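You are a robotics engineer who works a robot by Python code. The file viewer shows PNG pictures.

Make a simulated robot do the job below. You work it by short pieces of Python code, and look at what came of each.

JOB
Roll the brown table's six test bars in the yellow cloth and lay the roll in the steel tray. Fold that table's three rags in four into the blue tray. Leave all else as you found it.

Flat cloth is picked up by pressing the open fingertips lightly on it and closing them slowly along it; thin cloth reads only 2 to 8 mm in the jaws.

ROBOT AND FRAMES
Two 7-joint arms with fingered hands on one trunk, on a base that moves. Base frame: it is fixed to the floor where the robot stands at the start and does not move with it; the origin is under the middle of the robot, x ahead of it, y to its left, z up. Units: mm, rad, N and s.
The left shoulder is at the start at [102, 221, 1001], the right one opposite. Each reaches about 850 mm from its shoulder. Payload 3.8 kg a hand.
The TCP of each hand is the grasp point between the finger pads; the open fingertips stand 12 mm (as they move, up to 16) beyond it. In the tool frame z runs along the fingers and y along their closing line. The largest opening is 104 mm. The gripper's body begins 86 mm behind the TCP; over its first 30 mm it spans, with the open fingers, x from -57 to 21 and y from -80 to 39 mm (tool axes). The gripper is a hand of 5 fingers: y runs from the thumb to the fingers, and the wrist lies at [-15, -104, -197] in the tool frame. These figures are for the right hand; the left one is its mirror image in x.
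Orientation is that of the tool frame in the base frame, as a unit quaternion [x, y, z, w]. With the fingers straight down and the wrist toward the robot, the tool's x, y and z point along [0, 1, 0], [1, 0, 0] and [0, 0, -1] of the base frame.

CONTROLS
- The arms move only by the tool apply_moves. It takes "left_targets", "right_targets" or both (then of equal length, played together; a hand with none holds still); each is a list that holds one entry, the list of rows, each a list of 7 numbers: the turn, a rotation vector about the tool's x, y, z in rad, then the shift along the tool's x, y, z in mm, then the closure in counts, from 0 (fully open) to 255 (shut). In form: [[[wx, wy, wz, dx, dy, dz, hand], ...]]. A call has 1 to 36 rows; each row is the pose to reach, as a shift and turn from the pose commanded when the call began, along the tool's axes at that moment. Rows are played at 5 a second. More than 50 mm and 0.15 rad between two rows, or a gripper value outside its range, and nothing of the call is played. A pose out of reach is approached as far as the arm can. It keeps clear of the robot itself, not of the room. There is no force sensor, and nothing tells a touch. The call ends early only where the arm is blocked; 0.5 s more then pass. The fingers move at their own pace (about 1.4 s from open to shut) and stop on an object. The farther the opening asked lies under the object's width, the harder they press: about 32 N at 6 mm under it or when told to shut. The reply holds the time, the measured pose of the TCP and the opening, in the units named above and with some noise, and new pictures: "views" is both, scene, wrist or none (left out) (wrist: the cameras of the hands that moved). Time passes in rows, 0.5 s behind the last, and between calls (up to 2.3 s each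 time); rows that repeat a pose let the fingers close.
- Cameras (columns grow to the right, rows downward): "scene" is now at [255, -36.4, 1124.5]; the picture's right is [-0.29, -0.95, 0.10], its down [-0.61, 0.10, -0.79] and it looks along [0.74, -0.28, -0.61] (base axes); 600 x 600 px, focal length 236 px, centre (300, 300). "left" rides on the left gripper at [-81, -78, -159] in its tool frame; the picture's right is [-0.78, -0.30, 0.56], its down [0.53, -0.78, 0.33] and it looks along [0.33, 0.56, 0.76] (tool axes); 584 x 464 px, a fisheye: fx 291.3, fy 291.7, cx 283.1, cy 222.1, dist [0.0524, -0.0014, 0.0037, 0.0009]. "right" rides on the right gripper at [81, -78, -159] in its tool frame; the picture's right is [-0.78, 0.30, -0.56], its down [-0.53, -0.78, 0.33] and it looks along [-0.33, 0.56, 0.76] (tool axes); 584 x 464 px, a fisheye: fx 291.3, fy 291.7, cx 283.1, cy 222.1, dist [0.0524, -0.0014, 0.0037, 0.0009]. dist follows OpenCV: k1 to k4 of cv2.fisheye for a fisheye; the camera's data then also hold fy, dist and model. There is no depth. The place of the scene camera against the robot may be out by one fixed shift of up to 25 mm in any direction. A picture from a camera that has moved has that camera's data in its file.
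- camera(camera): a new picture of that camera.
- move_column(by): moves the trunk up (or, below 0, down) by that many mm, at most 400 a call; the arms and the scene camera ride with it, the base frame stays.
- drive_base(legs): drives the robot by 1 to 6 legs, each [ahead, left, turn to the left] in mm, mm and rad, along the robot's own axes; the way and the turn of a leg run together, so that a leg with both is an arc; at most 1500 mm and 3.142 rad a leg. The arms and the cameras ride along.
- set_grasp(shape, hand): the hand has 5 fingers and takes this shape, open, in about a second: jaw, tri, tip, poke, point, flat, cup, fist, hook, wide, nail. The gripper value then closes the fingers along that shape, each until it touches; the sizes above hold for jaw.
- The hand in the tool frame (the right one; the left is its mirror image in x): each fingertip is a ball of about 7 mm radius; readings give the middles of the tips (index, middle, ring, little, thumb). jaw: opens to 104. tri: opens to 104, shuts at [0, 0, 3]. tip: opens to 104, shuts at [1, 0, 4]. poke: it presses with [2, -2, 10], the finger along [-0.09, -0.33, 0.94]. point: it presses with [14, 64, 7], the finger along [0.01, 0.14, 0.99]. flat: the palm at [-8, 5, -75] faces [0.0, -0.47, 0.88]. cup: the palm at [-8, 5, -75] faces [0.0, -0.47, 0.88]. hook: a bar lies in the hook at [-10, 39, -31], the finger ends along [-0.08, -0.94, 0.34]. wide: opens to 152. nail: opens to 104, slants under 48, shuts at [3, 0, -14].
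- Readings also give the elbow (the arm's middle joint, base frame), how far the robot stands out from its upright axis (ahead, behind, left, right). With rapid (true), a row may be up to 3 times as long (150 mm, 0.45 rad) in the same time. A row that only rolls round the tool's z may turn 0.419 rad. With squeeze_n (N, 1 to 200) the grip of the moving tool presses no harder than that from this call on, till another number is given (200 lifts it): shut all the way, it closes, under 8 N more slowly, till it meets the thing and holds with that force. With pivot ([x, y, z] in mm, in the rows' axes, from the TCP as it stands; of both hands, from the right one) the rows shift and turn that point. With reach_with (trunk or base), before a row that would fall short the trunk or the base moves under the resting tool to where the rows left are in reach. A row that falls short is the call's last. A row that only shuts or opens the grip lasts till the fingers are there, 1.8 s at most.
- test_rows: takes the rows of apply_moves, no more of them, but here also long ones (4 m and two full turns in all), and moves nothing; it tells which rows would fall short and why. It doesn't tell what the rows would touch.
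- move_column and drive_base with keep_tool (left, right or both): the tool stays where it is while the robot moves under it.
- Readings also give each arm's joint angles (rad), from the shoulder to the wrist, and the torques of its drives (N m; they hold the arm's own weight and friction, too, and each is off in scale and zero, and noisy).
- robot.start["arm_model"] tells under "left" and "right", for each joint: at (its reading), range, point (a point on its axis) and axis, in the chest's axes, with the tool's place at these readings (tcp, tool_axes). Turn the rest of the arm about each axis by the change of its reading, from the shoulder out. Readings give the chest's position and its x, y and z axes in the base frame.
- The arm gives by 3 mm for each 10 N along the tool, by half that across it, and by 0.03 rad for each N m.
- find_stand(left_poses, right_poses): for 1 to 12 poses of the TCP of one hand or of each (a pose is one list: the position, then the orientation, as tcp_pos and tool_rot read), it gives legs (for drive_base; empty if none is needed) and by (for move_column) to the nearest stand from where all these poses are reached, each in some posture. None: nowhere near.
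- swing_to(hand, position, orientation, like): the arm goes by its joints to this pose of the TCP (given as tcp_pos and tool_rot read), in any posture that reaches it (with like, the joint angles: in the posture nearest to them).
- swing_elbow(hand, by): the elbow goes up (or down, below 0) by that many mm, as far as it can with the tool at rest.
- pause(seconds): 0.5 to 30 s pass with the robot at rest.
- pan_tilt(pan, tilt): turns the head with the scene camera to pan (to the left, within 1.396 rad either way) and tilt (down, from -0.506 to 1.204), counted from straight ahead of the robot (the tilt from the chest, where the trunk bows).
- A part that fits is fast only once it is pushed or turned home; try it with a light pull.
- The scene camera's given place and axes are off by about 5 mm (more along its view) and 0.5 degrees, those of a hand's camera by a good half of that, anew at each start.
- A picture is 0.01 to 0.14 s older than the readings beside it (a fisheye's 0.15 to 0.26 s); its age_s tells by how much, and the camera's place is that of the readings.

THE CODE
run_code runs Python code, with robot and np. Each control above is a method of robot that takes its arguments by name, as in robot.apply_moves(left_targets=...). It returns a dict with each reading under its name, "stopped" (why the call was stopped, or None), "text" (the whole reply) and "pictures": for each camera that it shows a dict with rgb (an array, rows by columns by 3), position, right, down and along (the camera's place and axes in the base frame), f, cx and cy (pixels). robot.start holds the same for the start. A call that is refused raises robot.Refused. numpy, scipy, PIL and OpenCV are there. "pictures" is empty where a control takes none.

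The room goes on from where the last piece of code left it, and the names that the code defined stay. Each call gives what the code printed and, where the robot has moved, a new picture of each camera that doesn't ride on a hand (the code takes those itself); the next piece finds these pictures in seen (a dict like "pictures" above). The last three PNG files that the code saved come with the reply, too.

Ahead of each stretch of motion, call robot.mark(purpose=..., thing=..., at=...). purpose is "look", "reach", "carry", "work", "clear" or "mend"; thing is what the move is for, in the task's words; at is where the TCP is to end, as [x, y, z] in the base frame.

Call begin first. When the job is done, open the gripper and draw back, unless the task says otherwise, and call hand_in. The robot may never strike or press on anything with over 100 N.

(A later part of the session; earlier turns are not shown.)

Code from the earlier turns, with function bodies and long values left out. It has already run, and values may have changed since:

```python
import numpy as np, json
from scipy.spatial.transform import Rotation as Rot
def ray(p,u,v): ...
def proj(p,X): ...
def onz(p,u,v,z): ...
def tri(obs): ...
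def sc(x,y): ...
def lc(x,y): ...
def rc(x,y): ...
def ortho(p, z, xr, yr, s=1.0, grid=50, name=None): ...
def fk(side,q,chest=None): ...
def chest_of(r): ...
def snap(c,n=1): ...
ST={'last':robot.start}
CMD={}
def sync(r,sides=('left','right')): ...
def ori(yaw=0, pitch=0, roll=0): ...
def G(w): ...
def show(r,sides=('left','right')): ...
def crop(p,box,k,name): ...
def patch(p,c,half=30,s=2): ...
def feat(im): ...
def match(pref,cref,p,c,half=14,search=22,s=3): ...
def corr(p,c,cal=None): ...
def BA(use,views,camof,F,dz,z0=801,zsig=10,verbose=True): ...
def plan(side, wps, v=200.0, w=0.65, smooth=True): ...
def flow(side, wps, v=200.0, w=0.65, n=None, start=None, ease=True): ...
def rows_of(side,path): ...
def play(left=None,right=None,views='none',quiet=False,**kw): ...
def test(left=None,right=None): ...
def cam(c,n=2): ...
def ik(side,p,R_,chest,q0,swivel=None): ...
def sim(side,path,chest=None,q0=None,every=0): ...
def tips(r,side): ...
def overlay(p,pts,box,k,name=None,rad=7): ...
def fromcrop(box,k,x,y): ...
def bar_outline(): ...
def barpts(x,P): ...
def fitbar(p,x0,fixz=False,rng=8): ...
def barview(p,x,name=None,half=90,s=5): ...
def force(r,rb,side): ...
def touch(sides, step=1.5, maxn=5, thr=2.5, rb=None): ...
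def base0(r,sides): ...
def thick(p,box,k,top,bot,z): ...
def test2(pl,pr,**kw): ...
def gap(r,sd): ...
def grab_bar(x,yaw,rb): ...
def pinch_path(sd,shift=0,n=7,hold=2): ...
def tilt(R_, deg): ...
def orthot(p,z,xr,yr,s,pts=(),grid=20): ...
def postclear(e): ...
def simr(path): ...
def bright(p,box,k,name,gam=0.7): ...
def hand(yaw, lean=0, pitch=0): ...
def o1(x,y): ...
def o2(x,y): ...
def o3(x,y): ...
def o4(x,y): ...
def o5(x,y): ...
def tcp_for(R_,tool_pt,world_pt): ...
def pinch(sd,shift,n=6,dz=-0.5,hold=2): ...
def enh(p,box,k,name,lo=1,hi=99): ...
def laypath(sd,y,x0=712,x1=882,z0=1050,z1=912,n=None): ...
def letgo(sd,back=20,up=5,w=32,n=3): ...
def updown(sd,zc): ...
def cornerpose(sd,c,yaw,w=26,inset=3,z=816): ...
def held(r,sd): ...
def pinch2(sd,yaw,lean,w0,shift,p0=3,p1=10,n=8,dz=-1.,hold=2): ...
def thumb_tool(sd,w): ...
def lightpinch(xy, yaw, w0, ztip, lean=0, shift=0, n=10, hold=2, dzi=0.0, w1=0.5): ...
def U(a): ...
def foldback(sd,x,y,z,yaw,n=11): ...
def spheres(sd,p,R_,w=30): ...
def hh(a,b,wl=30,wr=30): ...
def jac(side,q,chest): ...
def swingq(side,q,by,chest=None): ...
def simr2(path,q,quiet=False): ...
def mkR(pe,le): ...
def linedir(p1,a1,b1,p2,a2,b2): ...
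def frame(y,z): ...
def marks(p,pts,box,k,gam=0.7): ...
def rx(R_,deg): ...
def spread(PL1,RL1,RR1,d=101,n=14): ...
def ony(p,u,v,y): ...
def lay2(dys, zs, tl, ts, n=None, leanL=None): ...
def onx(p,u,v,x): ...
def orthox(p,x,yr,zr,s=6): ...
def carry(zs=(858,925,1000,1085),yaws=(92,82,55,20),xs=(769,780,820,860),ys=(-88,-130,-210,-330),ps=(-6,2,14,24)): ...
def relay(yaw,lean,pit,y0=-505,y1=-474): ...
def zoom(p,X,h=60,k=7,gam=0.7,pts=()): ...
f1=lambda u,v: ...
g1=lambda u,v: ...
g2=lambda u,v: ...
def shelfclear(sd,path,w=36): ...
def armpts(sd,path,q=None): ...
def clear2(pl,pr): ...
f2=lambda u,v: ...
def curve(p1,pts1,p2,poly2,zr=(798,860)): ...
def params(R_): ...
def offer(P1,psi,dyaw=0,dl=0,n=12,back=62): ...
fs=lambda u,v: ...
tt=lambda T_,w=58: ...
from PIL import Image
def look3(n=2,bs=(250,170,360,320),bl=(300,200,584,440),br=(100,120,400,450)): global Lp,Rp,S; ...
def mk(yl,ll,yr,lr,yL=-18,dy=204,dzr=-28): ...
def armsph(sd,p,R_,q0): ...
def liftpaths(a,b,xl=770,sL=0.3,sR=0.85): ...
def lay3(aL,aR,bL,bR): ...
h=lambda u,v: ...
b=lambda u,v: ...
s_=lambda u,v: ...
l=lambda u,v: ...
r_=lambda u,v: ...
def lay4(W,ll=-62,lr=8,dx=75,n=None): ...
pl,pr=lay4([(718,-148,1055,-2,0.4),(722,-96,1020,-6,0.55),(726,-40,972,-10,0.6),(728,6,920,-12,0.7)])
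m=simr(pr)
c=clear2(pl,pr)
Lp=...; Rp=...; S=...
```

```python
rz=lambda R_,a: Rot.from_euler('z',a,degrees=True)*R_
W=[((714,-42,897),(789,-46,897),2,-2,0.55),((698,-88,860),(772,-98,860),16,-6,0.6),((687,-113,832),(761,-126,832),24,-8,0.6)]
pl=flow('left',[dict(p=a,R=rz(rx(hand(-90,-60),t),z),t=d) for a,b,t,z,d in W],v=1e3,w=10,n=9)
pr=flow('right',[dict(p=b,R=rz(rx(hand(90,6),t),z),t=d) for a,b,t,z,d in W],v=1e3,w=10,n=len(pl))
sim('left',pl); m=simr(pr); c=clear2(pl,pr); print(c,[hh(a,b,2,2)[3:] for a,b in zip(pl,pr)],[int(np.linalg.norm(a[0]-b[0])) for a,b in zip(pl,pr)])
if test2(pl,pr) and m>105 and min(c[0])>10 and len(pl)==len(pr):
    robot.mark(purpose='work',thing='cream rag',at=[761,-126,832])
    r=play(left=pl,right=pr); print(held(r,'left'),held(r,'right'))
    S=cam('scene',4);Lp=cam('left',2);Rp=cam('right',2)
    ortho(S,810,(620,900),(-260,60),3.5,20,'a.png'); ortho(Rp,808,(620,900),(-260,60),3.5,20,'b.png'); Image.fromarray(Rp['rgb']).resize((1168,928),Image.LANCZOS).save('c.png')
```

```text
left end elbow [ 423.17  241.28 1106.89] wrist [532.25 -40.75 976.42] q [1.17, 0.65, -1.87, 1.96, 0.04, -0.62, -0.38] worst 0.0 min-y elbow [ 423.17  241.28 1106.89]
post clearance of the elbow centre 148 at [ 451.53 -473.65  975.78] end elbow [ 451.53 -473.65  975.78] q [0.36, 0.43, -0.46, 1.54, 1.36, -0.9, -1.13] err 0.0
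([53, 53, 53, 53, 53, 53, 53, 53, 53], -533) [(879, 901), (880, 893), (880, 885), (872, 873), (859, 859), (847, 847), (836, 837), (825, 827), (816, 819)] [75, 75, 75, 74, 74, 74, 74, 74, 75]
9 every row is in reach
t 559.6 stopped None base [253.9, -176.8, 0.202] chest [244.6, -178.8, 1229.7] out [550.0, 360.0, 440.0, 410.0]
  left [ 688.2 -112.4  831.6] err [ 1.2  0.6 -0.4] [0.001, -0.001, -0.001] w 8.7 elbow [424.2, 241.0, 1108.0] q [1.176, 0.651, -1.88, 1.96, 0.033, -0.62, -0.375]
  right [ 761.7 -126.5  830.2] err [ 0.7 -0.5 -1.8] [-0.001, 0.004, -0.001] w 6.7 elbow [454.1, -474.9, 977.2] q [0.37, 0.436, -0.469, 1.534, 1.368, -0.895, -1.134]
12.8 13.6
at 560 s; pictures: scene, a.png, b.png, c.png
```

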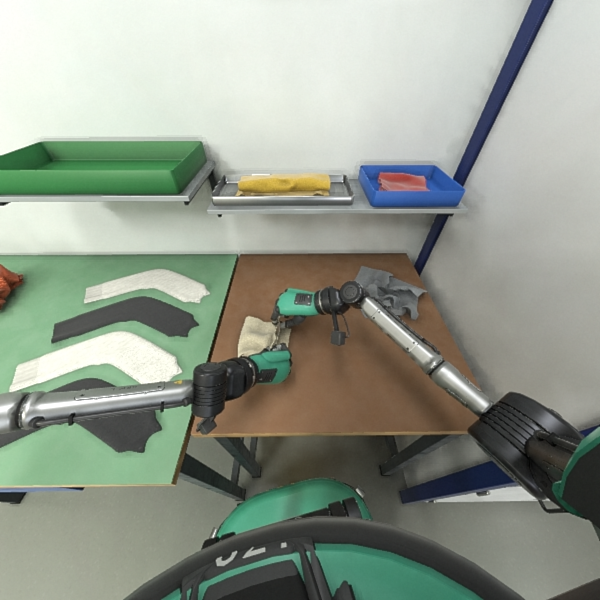

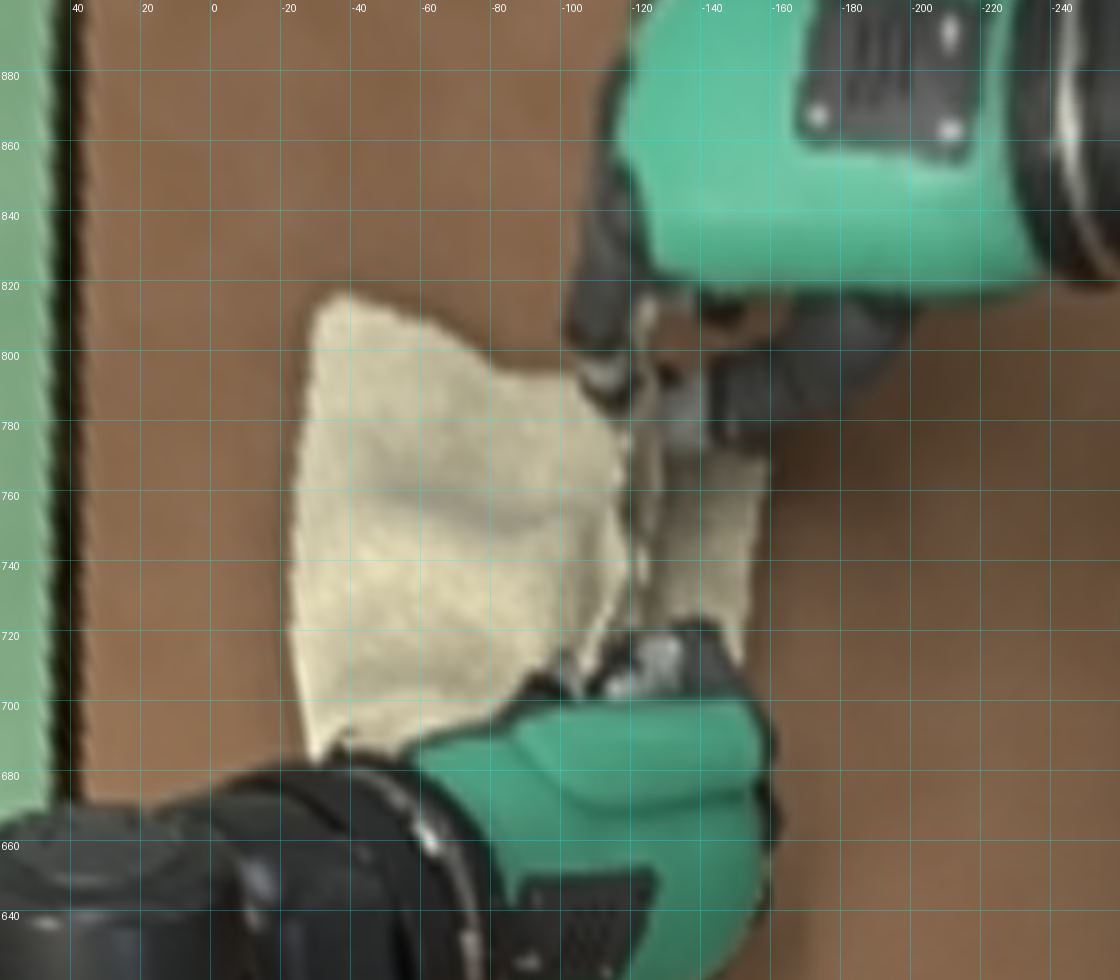

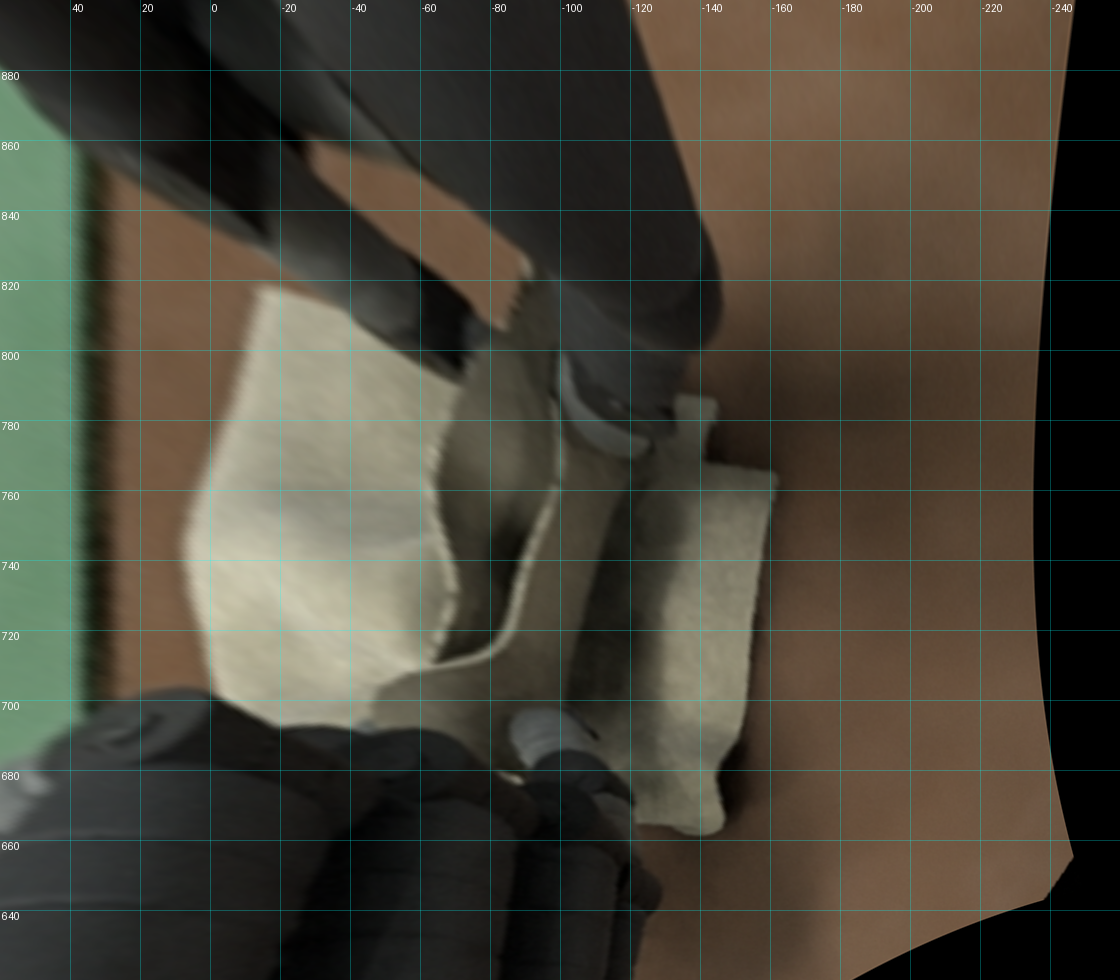

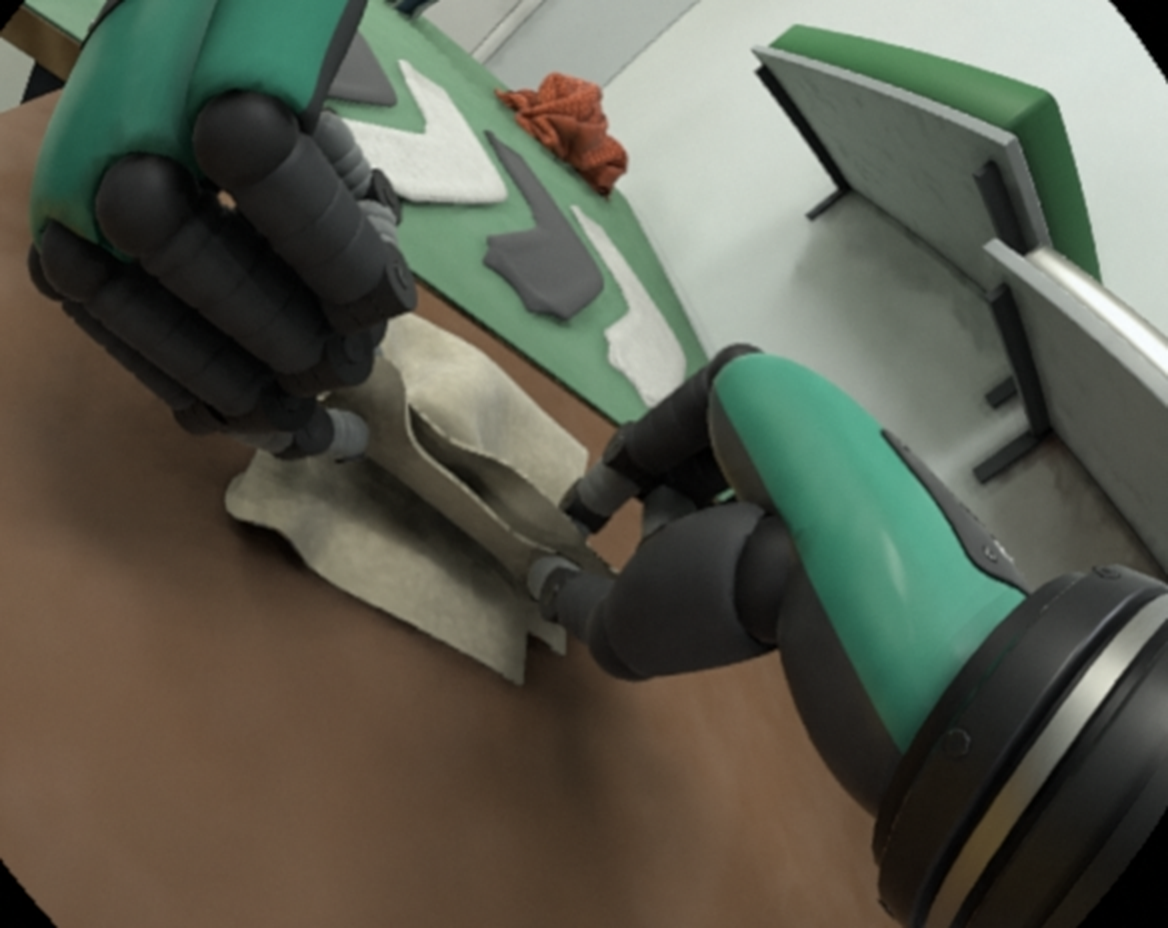

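```python
PL,RL,_=CMD['left']; PR,RR,_=CMD['right']; d=np.array([-0.14,-0.99,0])
pl=flow('left',[dict(p=PL+d*14+[0,0,7],g=G(28),t=0.6),dict(p=PL+d*20+[-12,0,32],t=0.4),dict(p=[672,-70,930],R=hand(-75,-42),t=0.8),dict(p=[690,90,945],R=hand(-35,-15),g=G(36),t=1.3)],v=1e3,w=10,n=16)
pr=flow('right',[dict(p=PR+d*14+[0,0,7],g=G(28),t=0.6),dict(p=PR+d*22+[0,0,32],t=0.4),dict(p=[765,-135,892],R=hand(84,3,12),t=0.8),dict(p=[758,-70,885],R=hand(86,0,0),g=G(33),t=1.3)],v=1e3,w=10,n=len(pl))
sim('left',pl); m=simr(pr); c=clear2(pl,pr); print(c,[hh(a,b,28,28)[3:] for a,b in zip(pl,pr)])
if test2(pl,pr) and m>105 and min(c[0])>10 and len(pl)==len(pr):
    robot.mark(purpose='clear',thing='cream rag',at=[758,-70,885])
    r=play(left=pl,right=pr)
    S=cam('scene',4);Lp=cam('left',2);Rp=cam('right',2)
    ortho(S,810,(620,900),(-260,60),3.5,20,'a.png'); Image.fromarray(Lp['rgb']).resize((1168,928),Image.LANCZOS).save('b.png'); Image.fromarray(Rp['rgb']).resize((1168,928),Image.LANCZOS).save('c.png')
```

```text
left end elbow [ 326.78  322.12 1180.54] wrist [ 583.46  119.93 1139.37] q [1.29, 1.14, -1.46, 2.09, 0.96, -0.87, 0.22] worst 0.1 min-y elbow [ 430.96  233.56 1108.18]
post clearance of the elbow centre 124 at [ 458.74 -497.51  988.93] end elbow [ 541.45 -410.17 1027.7 ] q [0.79, 0.29, -0.74, 1.43, 1.06, -1.28, -0.65] err 0.0
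([53, 53, 53, 54, 60, 62, 59, 62, 62, 58, 58, 59, 61, 58, 56, 53, 54, 59, 67], -557) [(812, 814), (813, 816), (816, 819), (820, 822), (829, 833), (841, 845), (858, 853), (877, 862), (895, 869), (910, 875), (919, 878), (923, 878), (926, 879), (928, 879), (930, 879), (932, 879), (933, 878), (934, 877), (934, 874)]
19 every row is in reach
t 564.0 stopped None base [253.9, -176.8, 0.202] chest [244.4, -179.1, 1230.0] out [580.0, 360.0, 540.0, 370.0]
  left [691.   90.8 945.5] err [1.  0.8 0.5] [-0.002, -0.001, -0.005] w 35.0 elbow [325.9, 321.9, 1180.9] q [1.293, 1.143, -1.463, 2.093, 0.951, -0.867, 0.223]
  right [758.4 -71.1 883.4] err [ 0.4 -1.1 -1.6] [-0.0, -0.004, 0.004] w 32.5 elbow [540.0, -411.2, 1027.0] q [0.784, 0.293, -0.742, 1.429, 1.049, -1.279, -0.644]
at 564 s; pictures: scene, a.png, b.png, c.png
```

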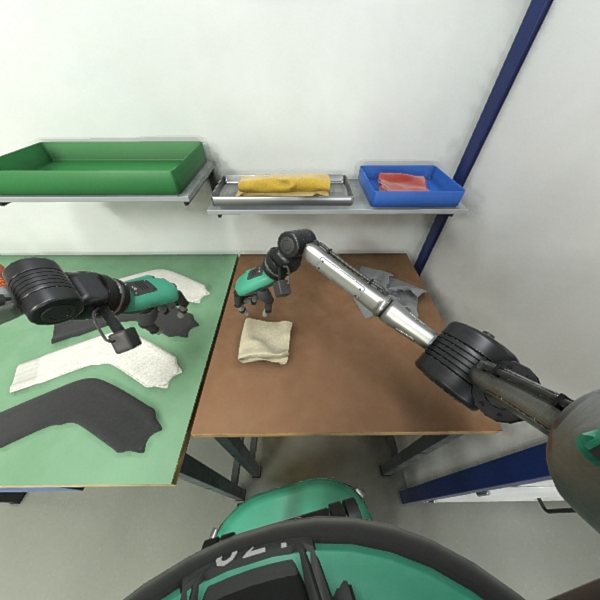

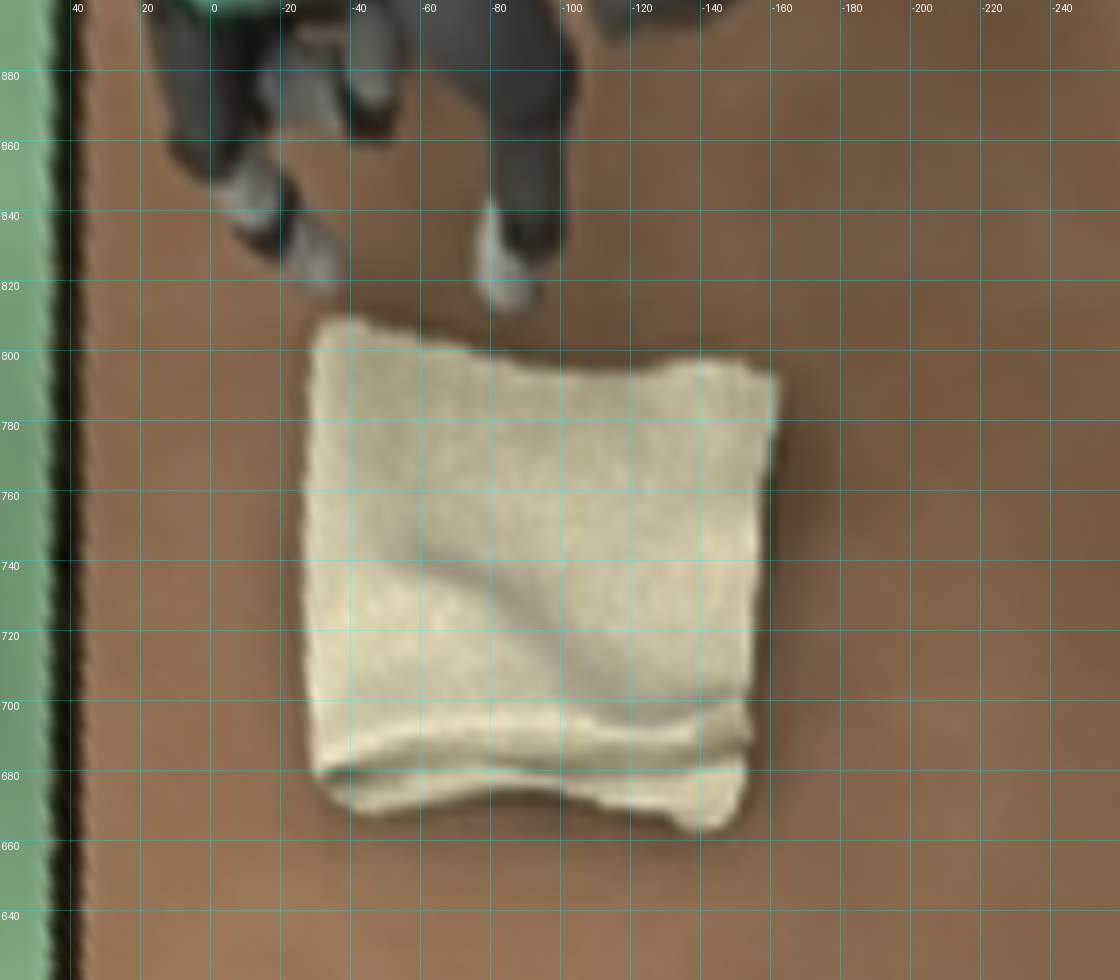

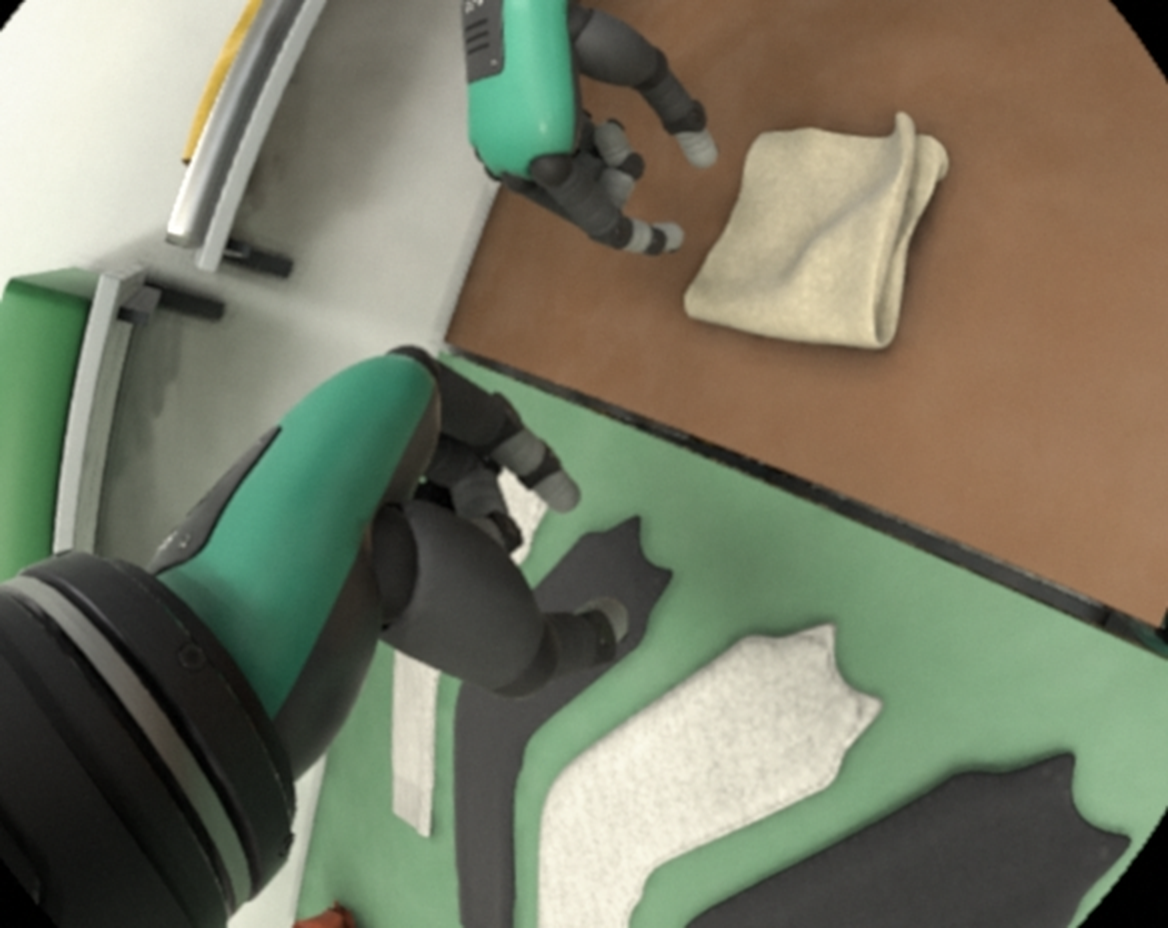

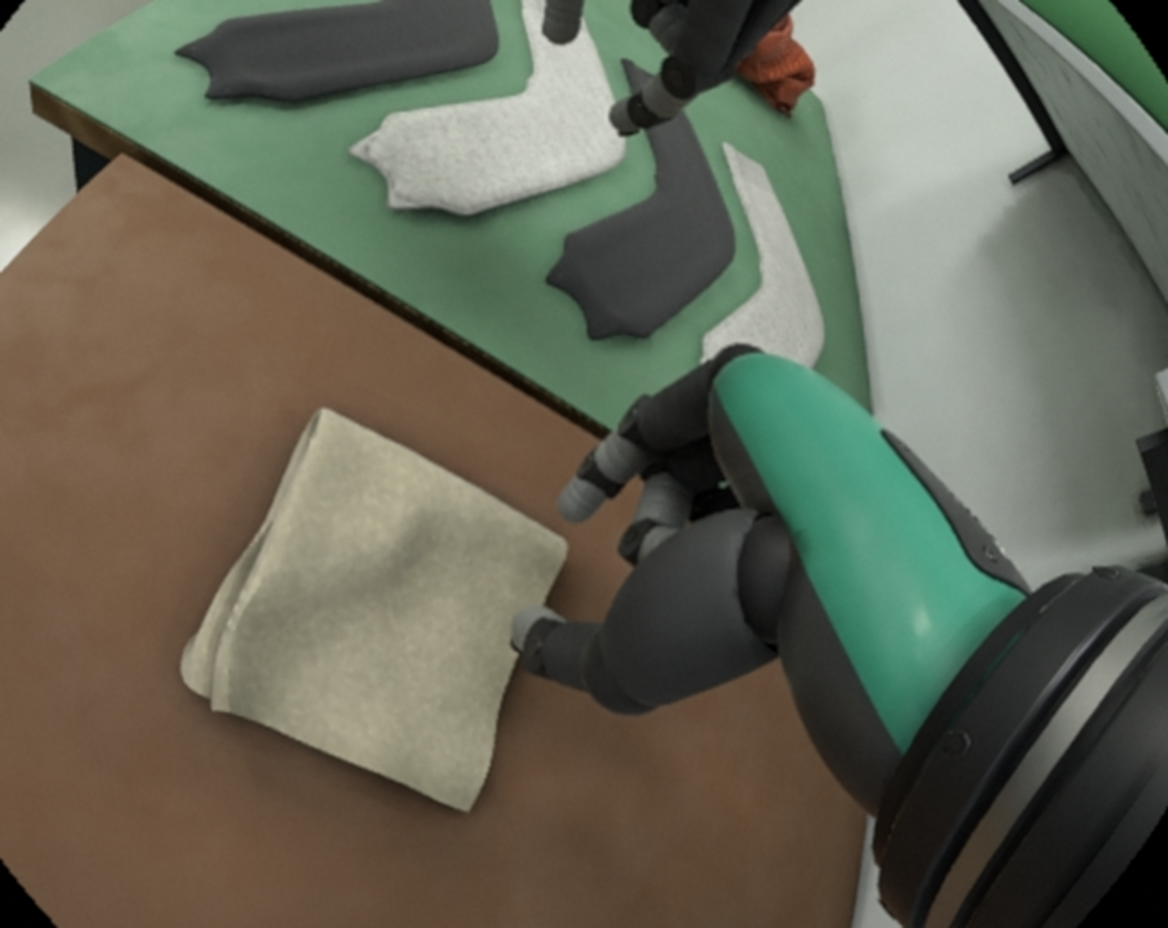

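```python
S=cam('scene',6);Lp=cam('left',3);Rp=cam('right',3)
Image.fromarray(np.hstack([np.array(ortho(Lp,811,(650,830),(-170,0),3.5,20)),np.array(ortho(Rp,811,(650,830),(-170,0),3.5,20))])).save('a.png')
print(Lp['position'],Rp['position'])
h=lambda u,v:(u/2-0.5,v/2-0.5)
print('Mtop',tri([(Lp,*h(901,113)),(Rp,*h(213,709))]))
crop(S,(350,155,475,215),10,'b.png')
ortho(S,1090,(920,1130),(-590,-350),4,20,'c.png')
```

```text
[ 555.44   38.31 1077.57] [ 671.26 -140.15 1042.81]
Mtop (array([ 683.21, -151.6 ,  826.61]), [3.2, 3.2])
at 564 s; pictures: a.png, b.png, c.png
```

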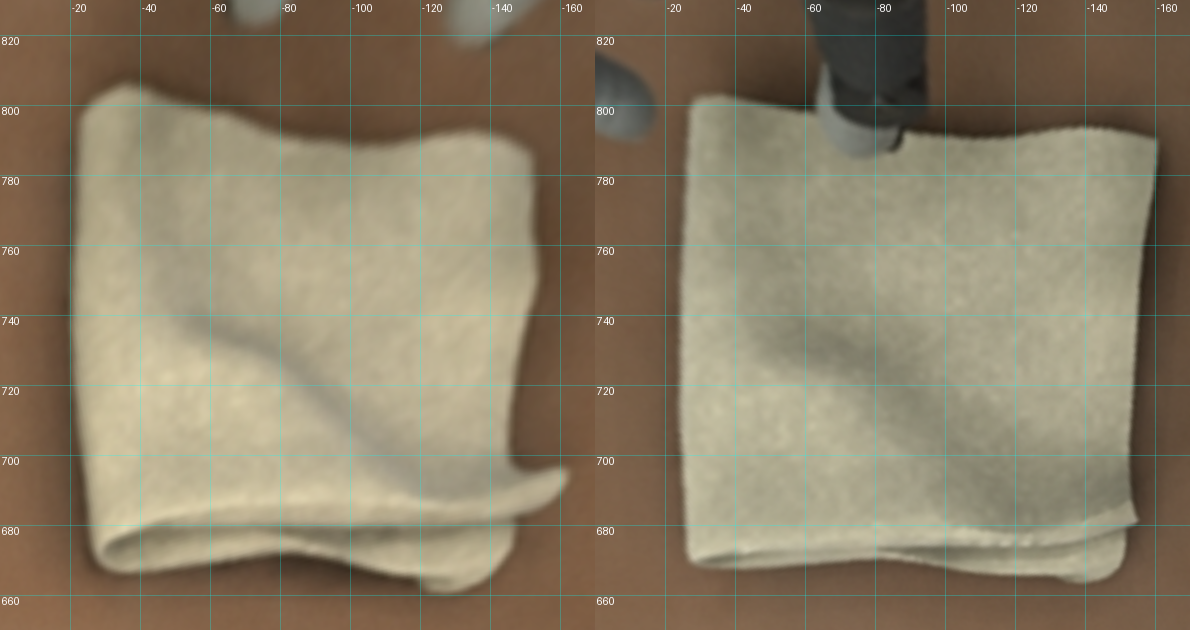

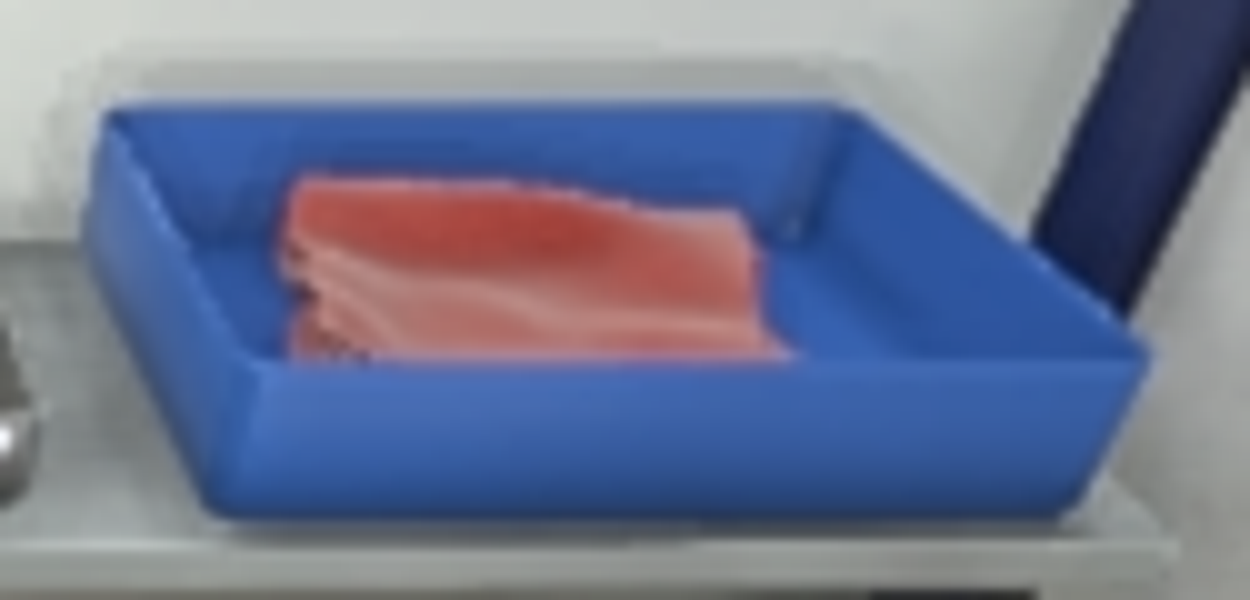

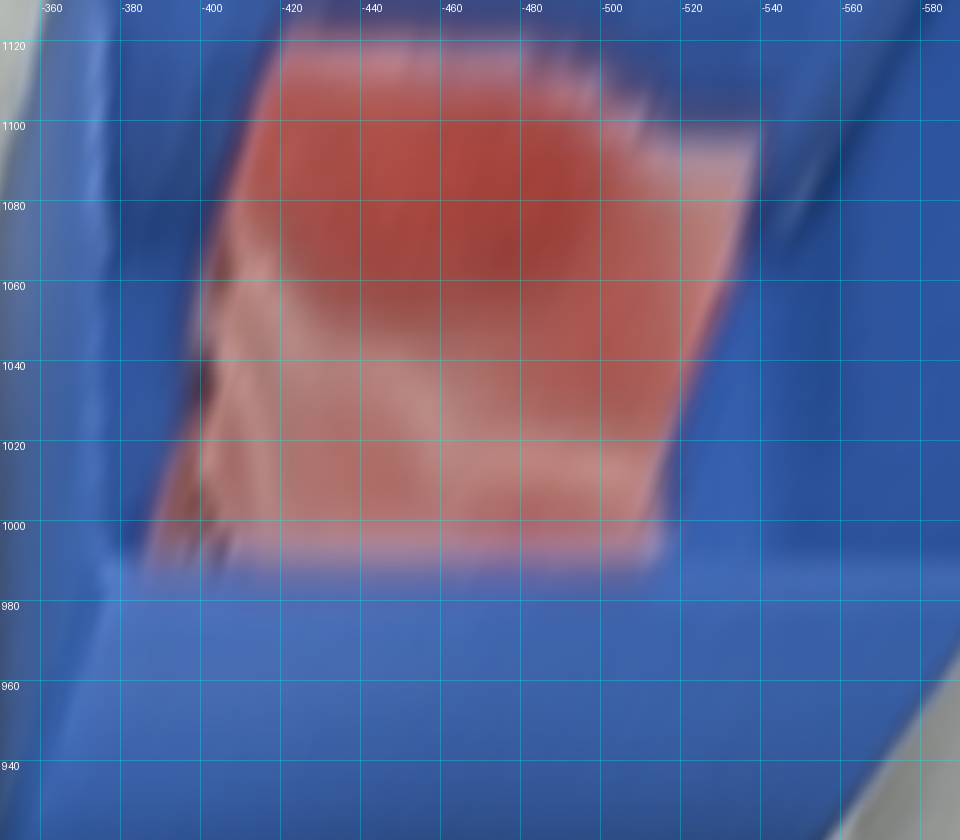

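```python
rb=ST['last']
pr=flow('right',[dict(p=[738,-37,845],R=hand(90,0,-6),g=G(28),t=0.55),dict(p=[735,-33,824],R=hand(90,0,-7),g=G(27),t=0.35),dict(p=[735,-33,815],t=0.35)],v=110)
m=simr(pr); c=clear2([tuple(CMD['left'])],pr); print(c)
if m>105 and min(c[0])>10:
    robot.mark(purpose='reach',thing='cream rag',at=[735,-33,812])
    r=play(right=pr); ST['e0right']=-1.7
    res=touch('right',step=1.4,maxn=4,thr=2.2,rb=rb); print(res,CMD['right'][0])
    r=ST['last']; Lp=cam('left',3); Rp=cam('right',3); T=tips(r,'right')[[0,4]]; print(T)
    crop(Lp,(310,20,500,200),6,'b.png'); crop(Rp,(100,180,360,430),4,'c.png')
```

```text
post clearance of the elbow centre 226 at [ 541.63 -396.46 1027.37] end elbow [ 538.06 -364.69 1024.74] q [0.81, 0.14, -0.88, 1.21, 0.95, -1.23, -0.69] err 0.0
([53, 40, 35, 38, 41, 43, 45], -456)
t 565.8 stopped None base [253.9, -176.8, 0.202] chest [244.4, -178.7, 1230.0] out [570.0, 360.0, 540.0, 340.0]
  right [735.6 -33.3 812.8] err [ 0.6 -0.3 -2.2] [-0.0, 0.002, -0.002] w 27.4 elbow [538.1, -363.9, 1024.0] q [0.805, 0.141, -0.874, 1.201, 0.955, -1.225, -0.702]
   right z 815.0 F 0.4 +- 0.7 give -0.5 -> -0.0
   right z 813.6 F 1.3 +- 0.7 give -0.0 -> 1.0
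   right z 812.2 F 5.4 +- 0.7 give 1.7 -> 5.5
{'right': np.float64(813.8453924030658)} [735.  -33.  812.2]
[[735.76 -13.26 805.42]
 [736.14 -54.   811.76]]
at 567 s; pictures: scene, b.png, c.png
```

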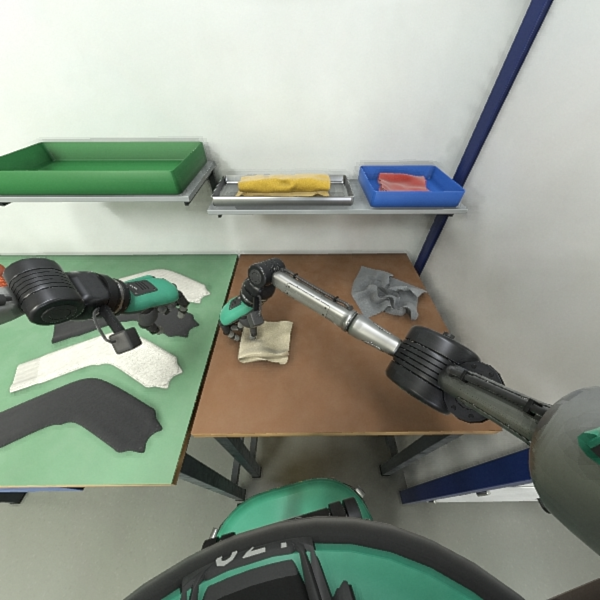

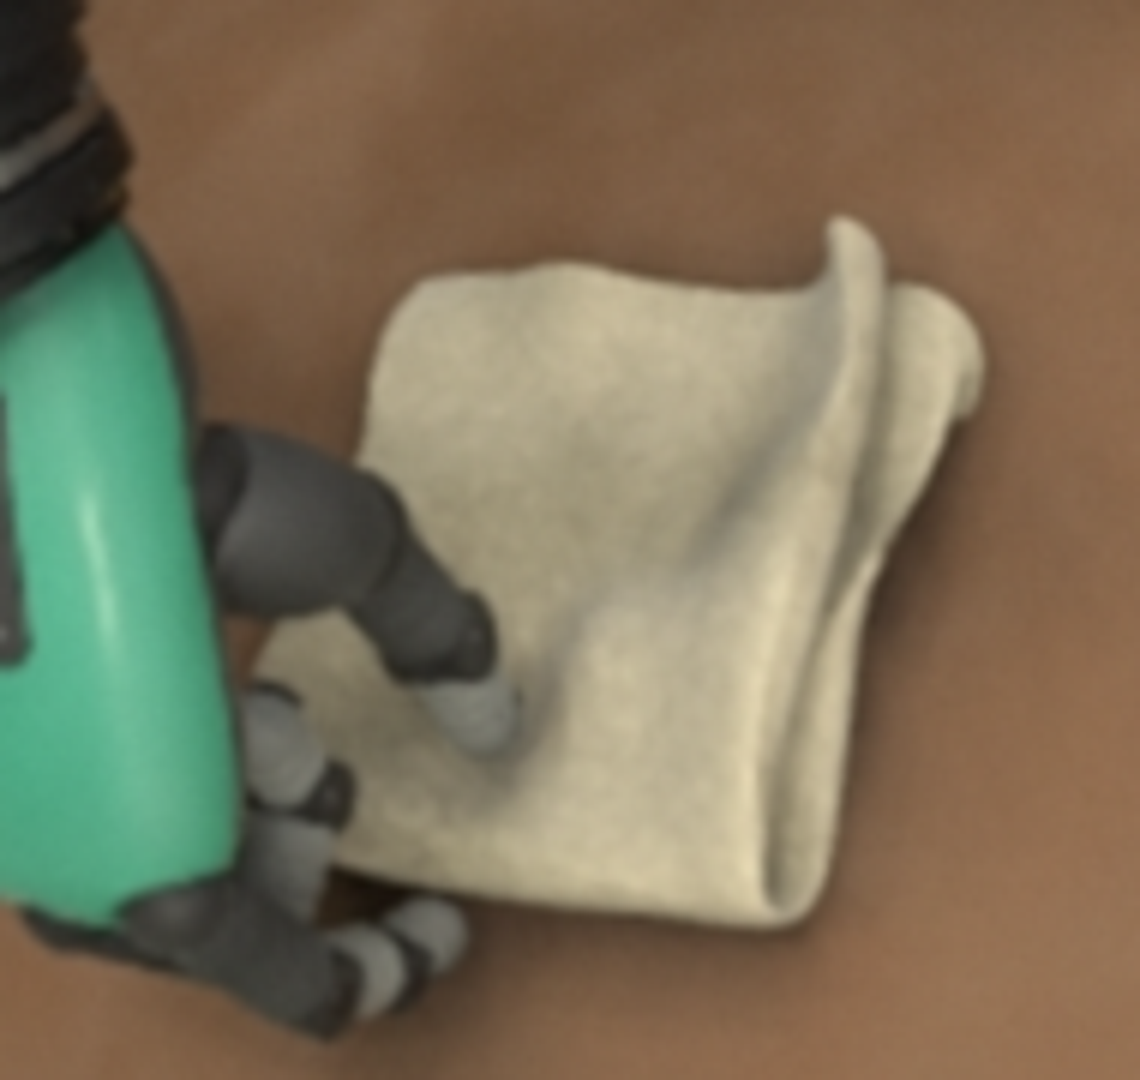

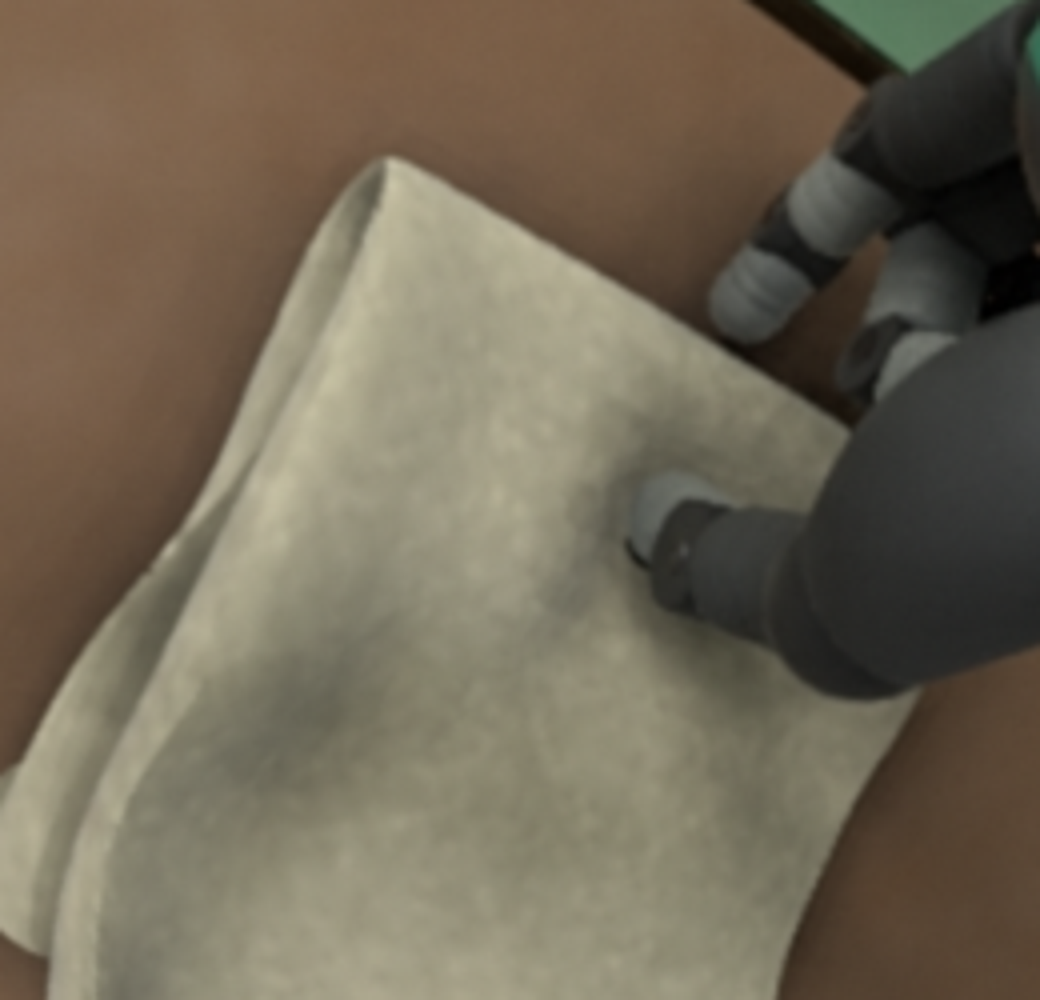

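```python
p=CMD['right'][0].copy(); pr=[]
for t in np.linspace(0,1,8)[1:]:
    pr.append((p+[0,-12.0*t,0.5*min(1,t*4)+1.6*t],hand(90,0,-7),G(27+(0.5-27)*t)))
pr+=[pr[-1]]*2
r=play(right=pr,squeeze_n=14); print(held(r,'right'),force(r,rb,'right'))
Lp=cam('left',3); Rp=cam('right',3); S=cam('scene',3); T=tips(r,'right')[[0,4]]; print(T)
crop(Lp,(310,20,500,200),6,'b.png'); crop(Rp,(60,160,360,464),4,'c.png'); ortho(S,810,(620,900),(-260,60),3.5,20,'a.png')
```

```text
t 569.0 stopped None base [253.9, -176.7, 0.202] chest [244.5, -178.7, 1230.0] out [570.0, 360.0, 540.0, 340.0]
  right [735.8 -45.5 812.2] err [ 0.8 -0.5 -2.1] [-0.0, -0.0, -0.002] w 10.4 elbow [536.0, -374.9, 1022.0] q [0.787, 0.176, -0.864, 1.239, 0.962, -1.232, -0.705]
14.0 (1.0492687026002094, 0.6624990875349919)
[[734.49 -40.5  809.47]
 [734.52 -54.32 811.77]]
at 569 s; pictures: scene, b.png, c.png, a.png
```

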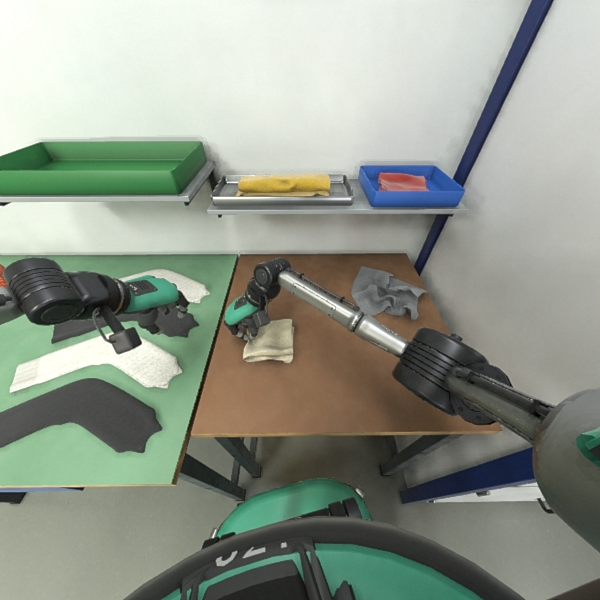

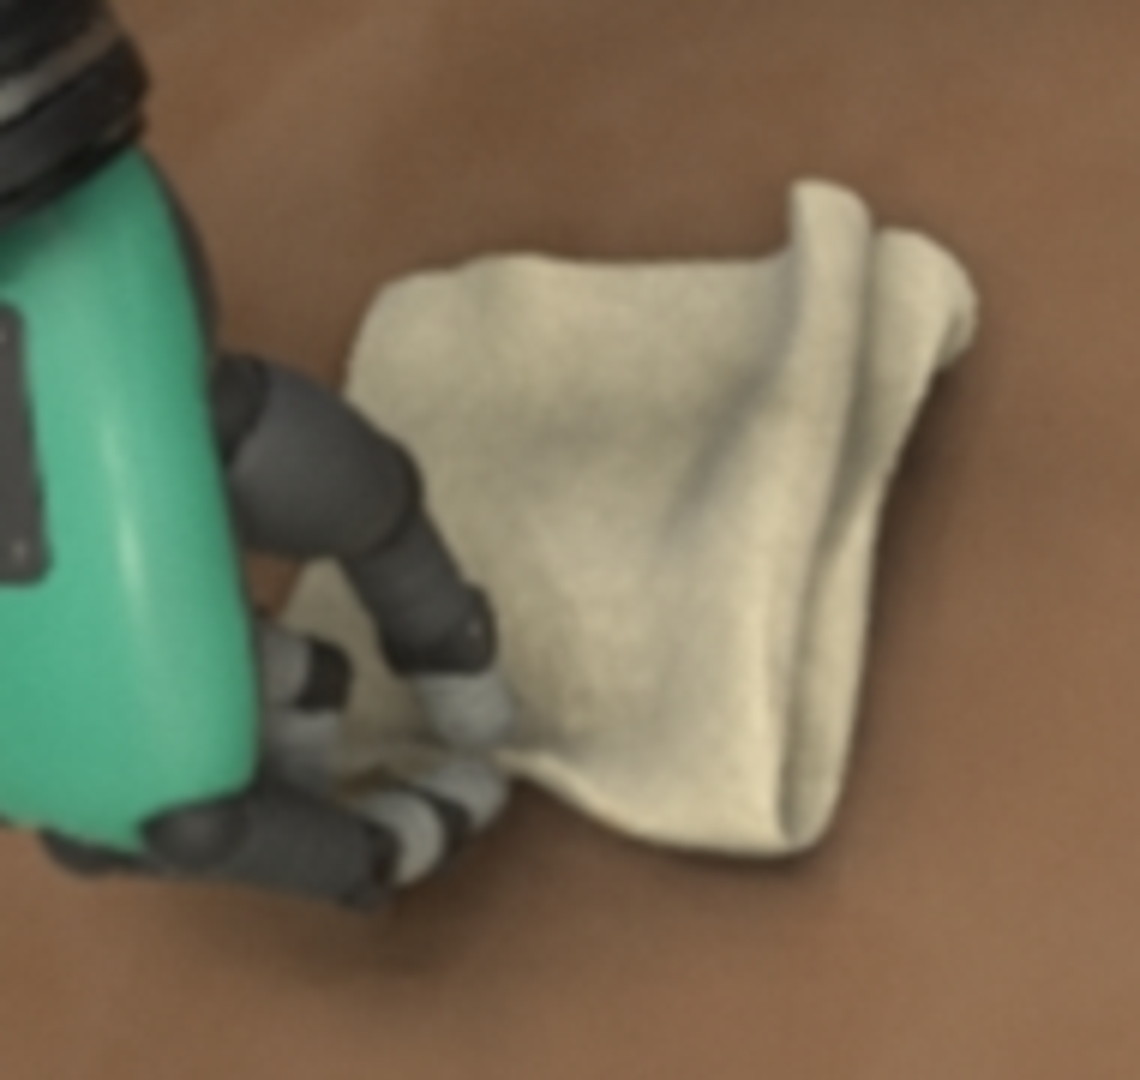

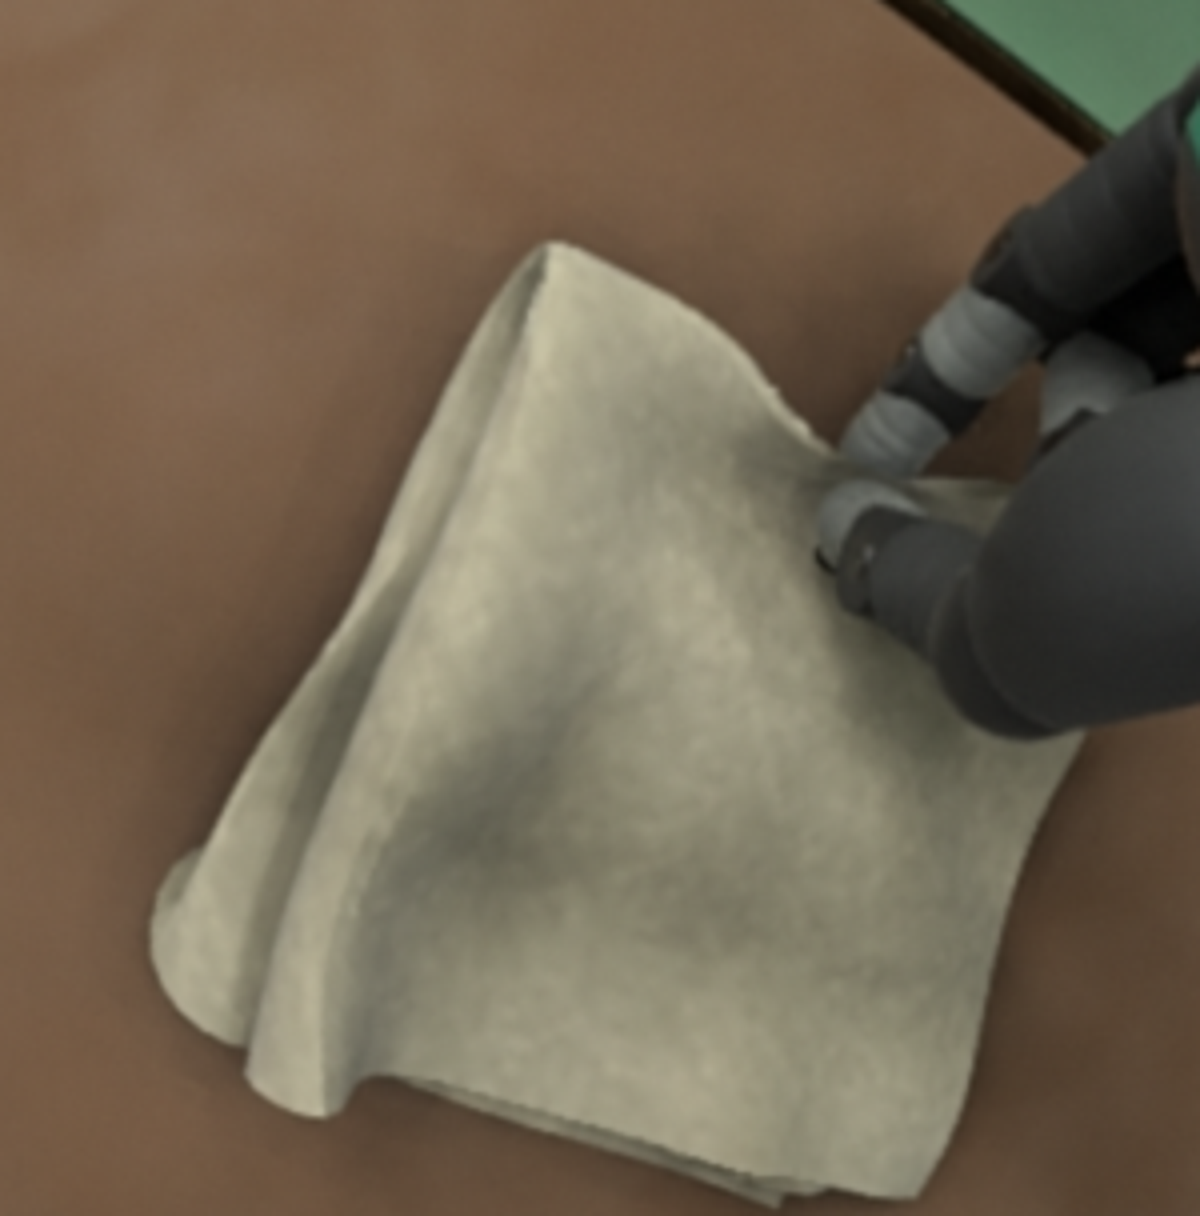

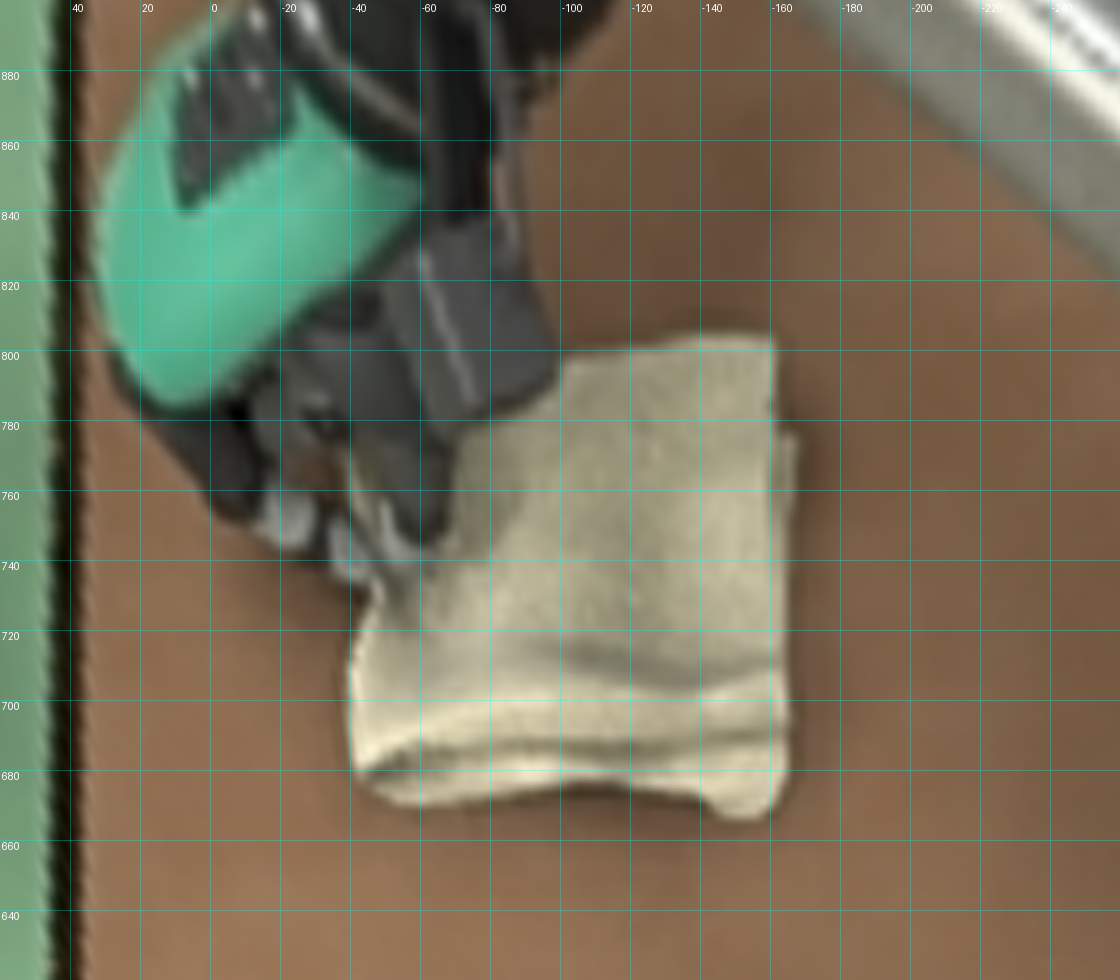

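```python
Lp=cam('left',8); Rp=cam('right',6); S=cam('scene',10)
print(ST['last']['right_fingertips'])
enh(Lp,(355,115,425,175),16,'b.png',0.5,99.7); enh(Rp,(235,245,325,315),13,'c.png',0.5,99.7); enh(S,(230,315,275,365),20,'a.png',0.5,99.7)
```

```text
[[1.3, 5.3, 2.1], [-7.7, -1.9, -59.4], [-25.1, -4.7, -66.4], [-37.3, -4.7, -70.0], [1.3, -8.7, 1.5]]
at 569 s; pictures: b.png, c.png, a.png
```

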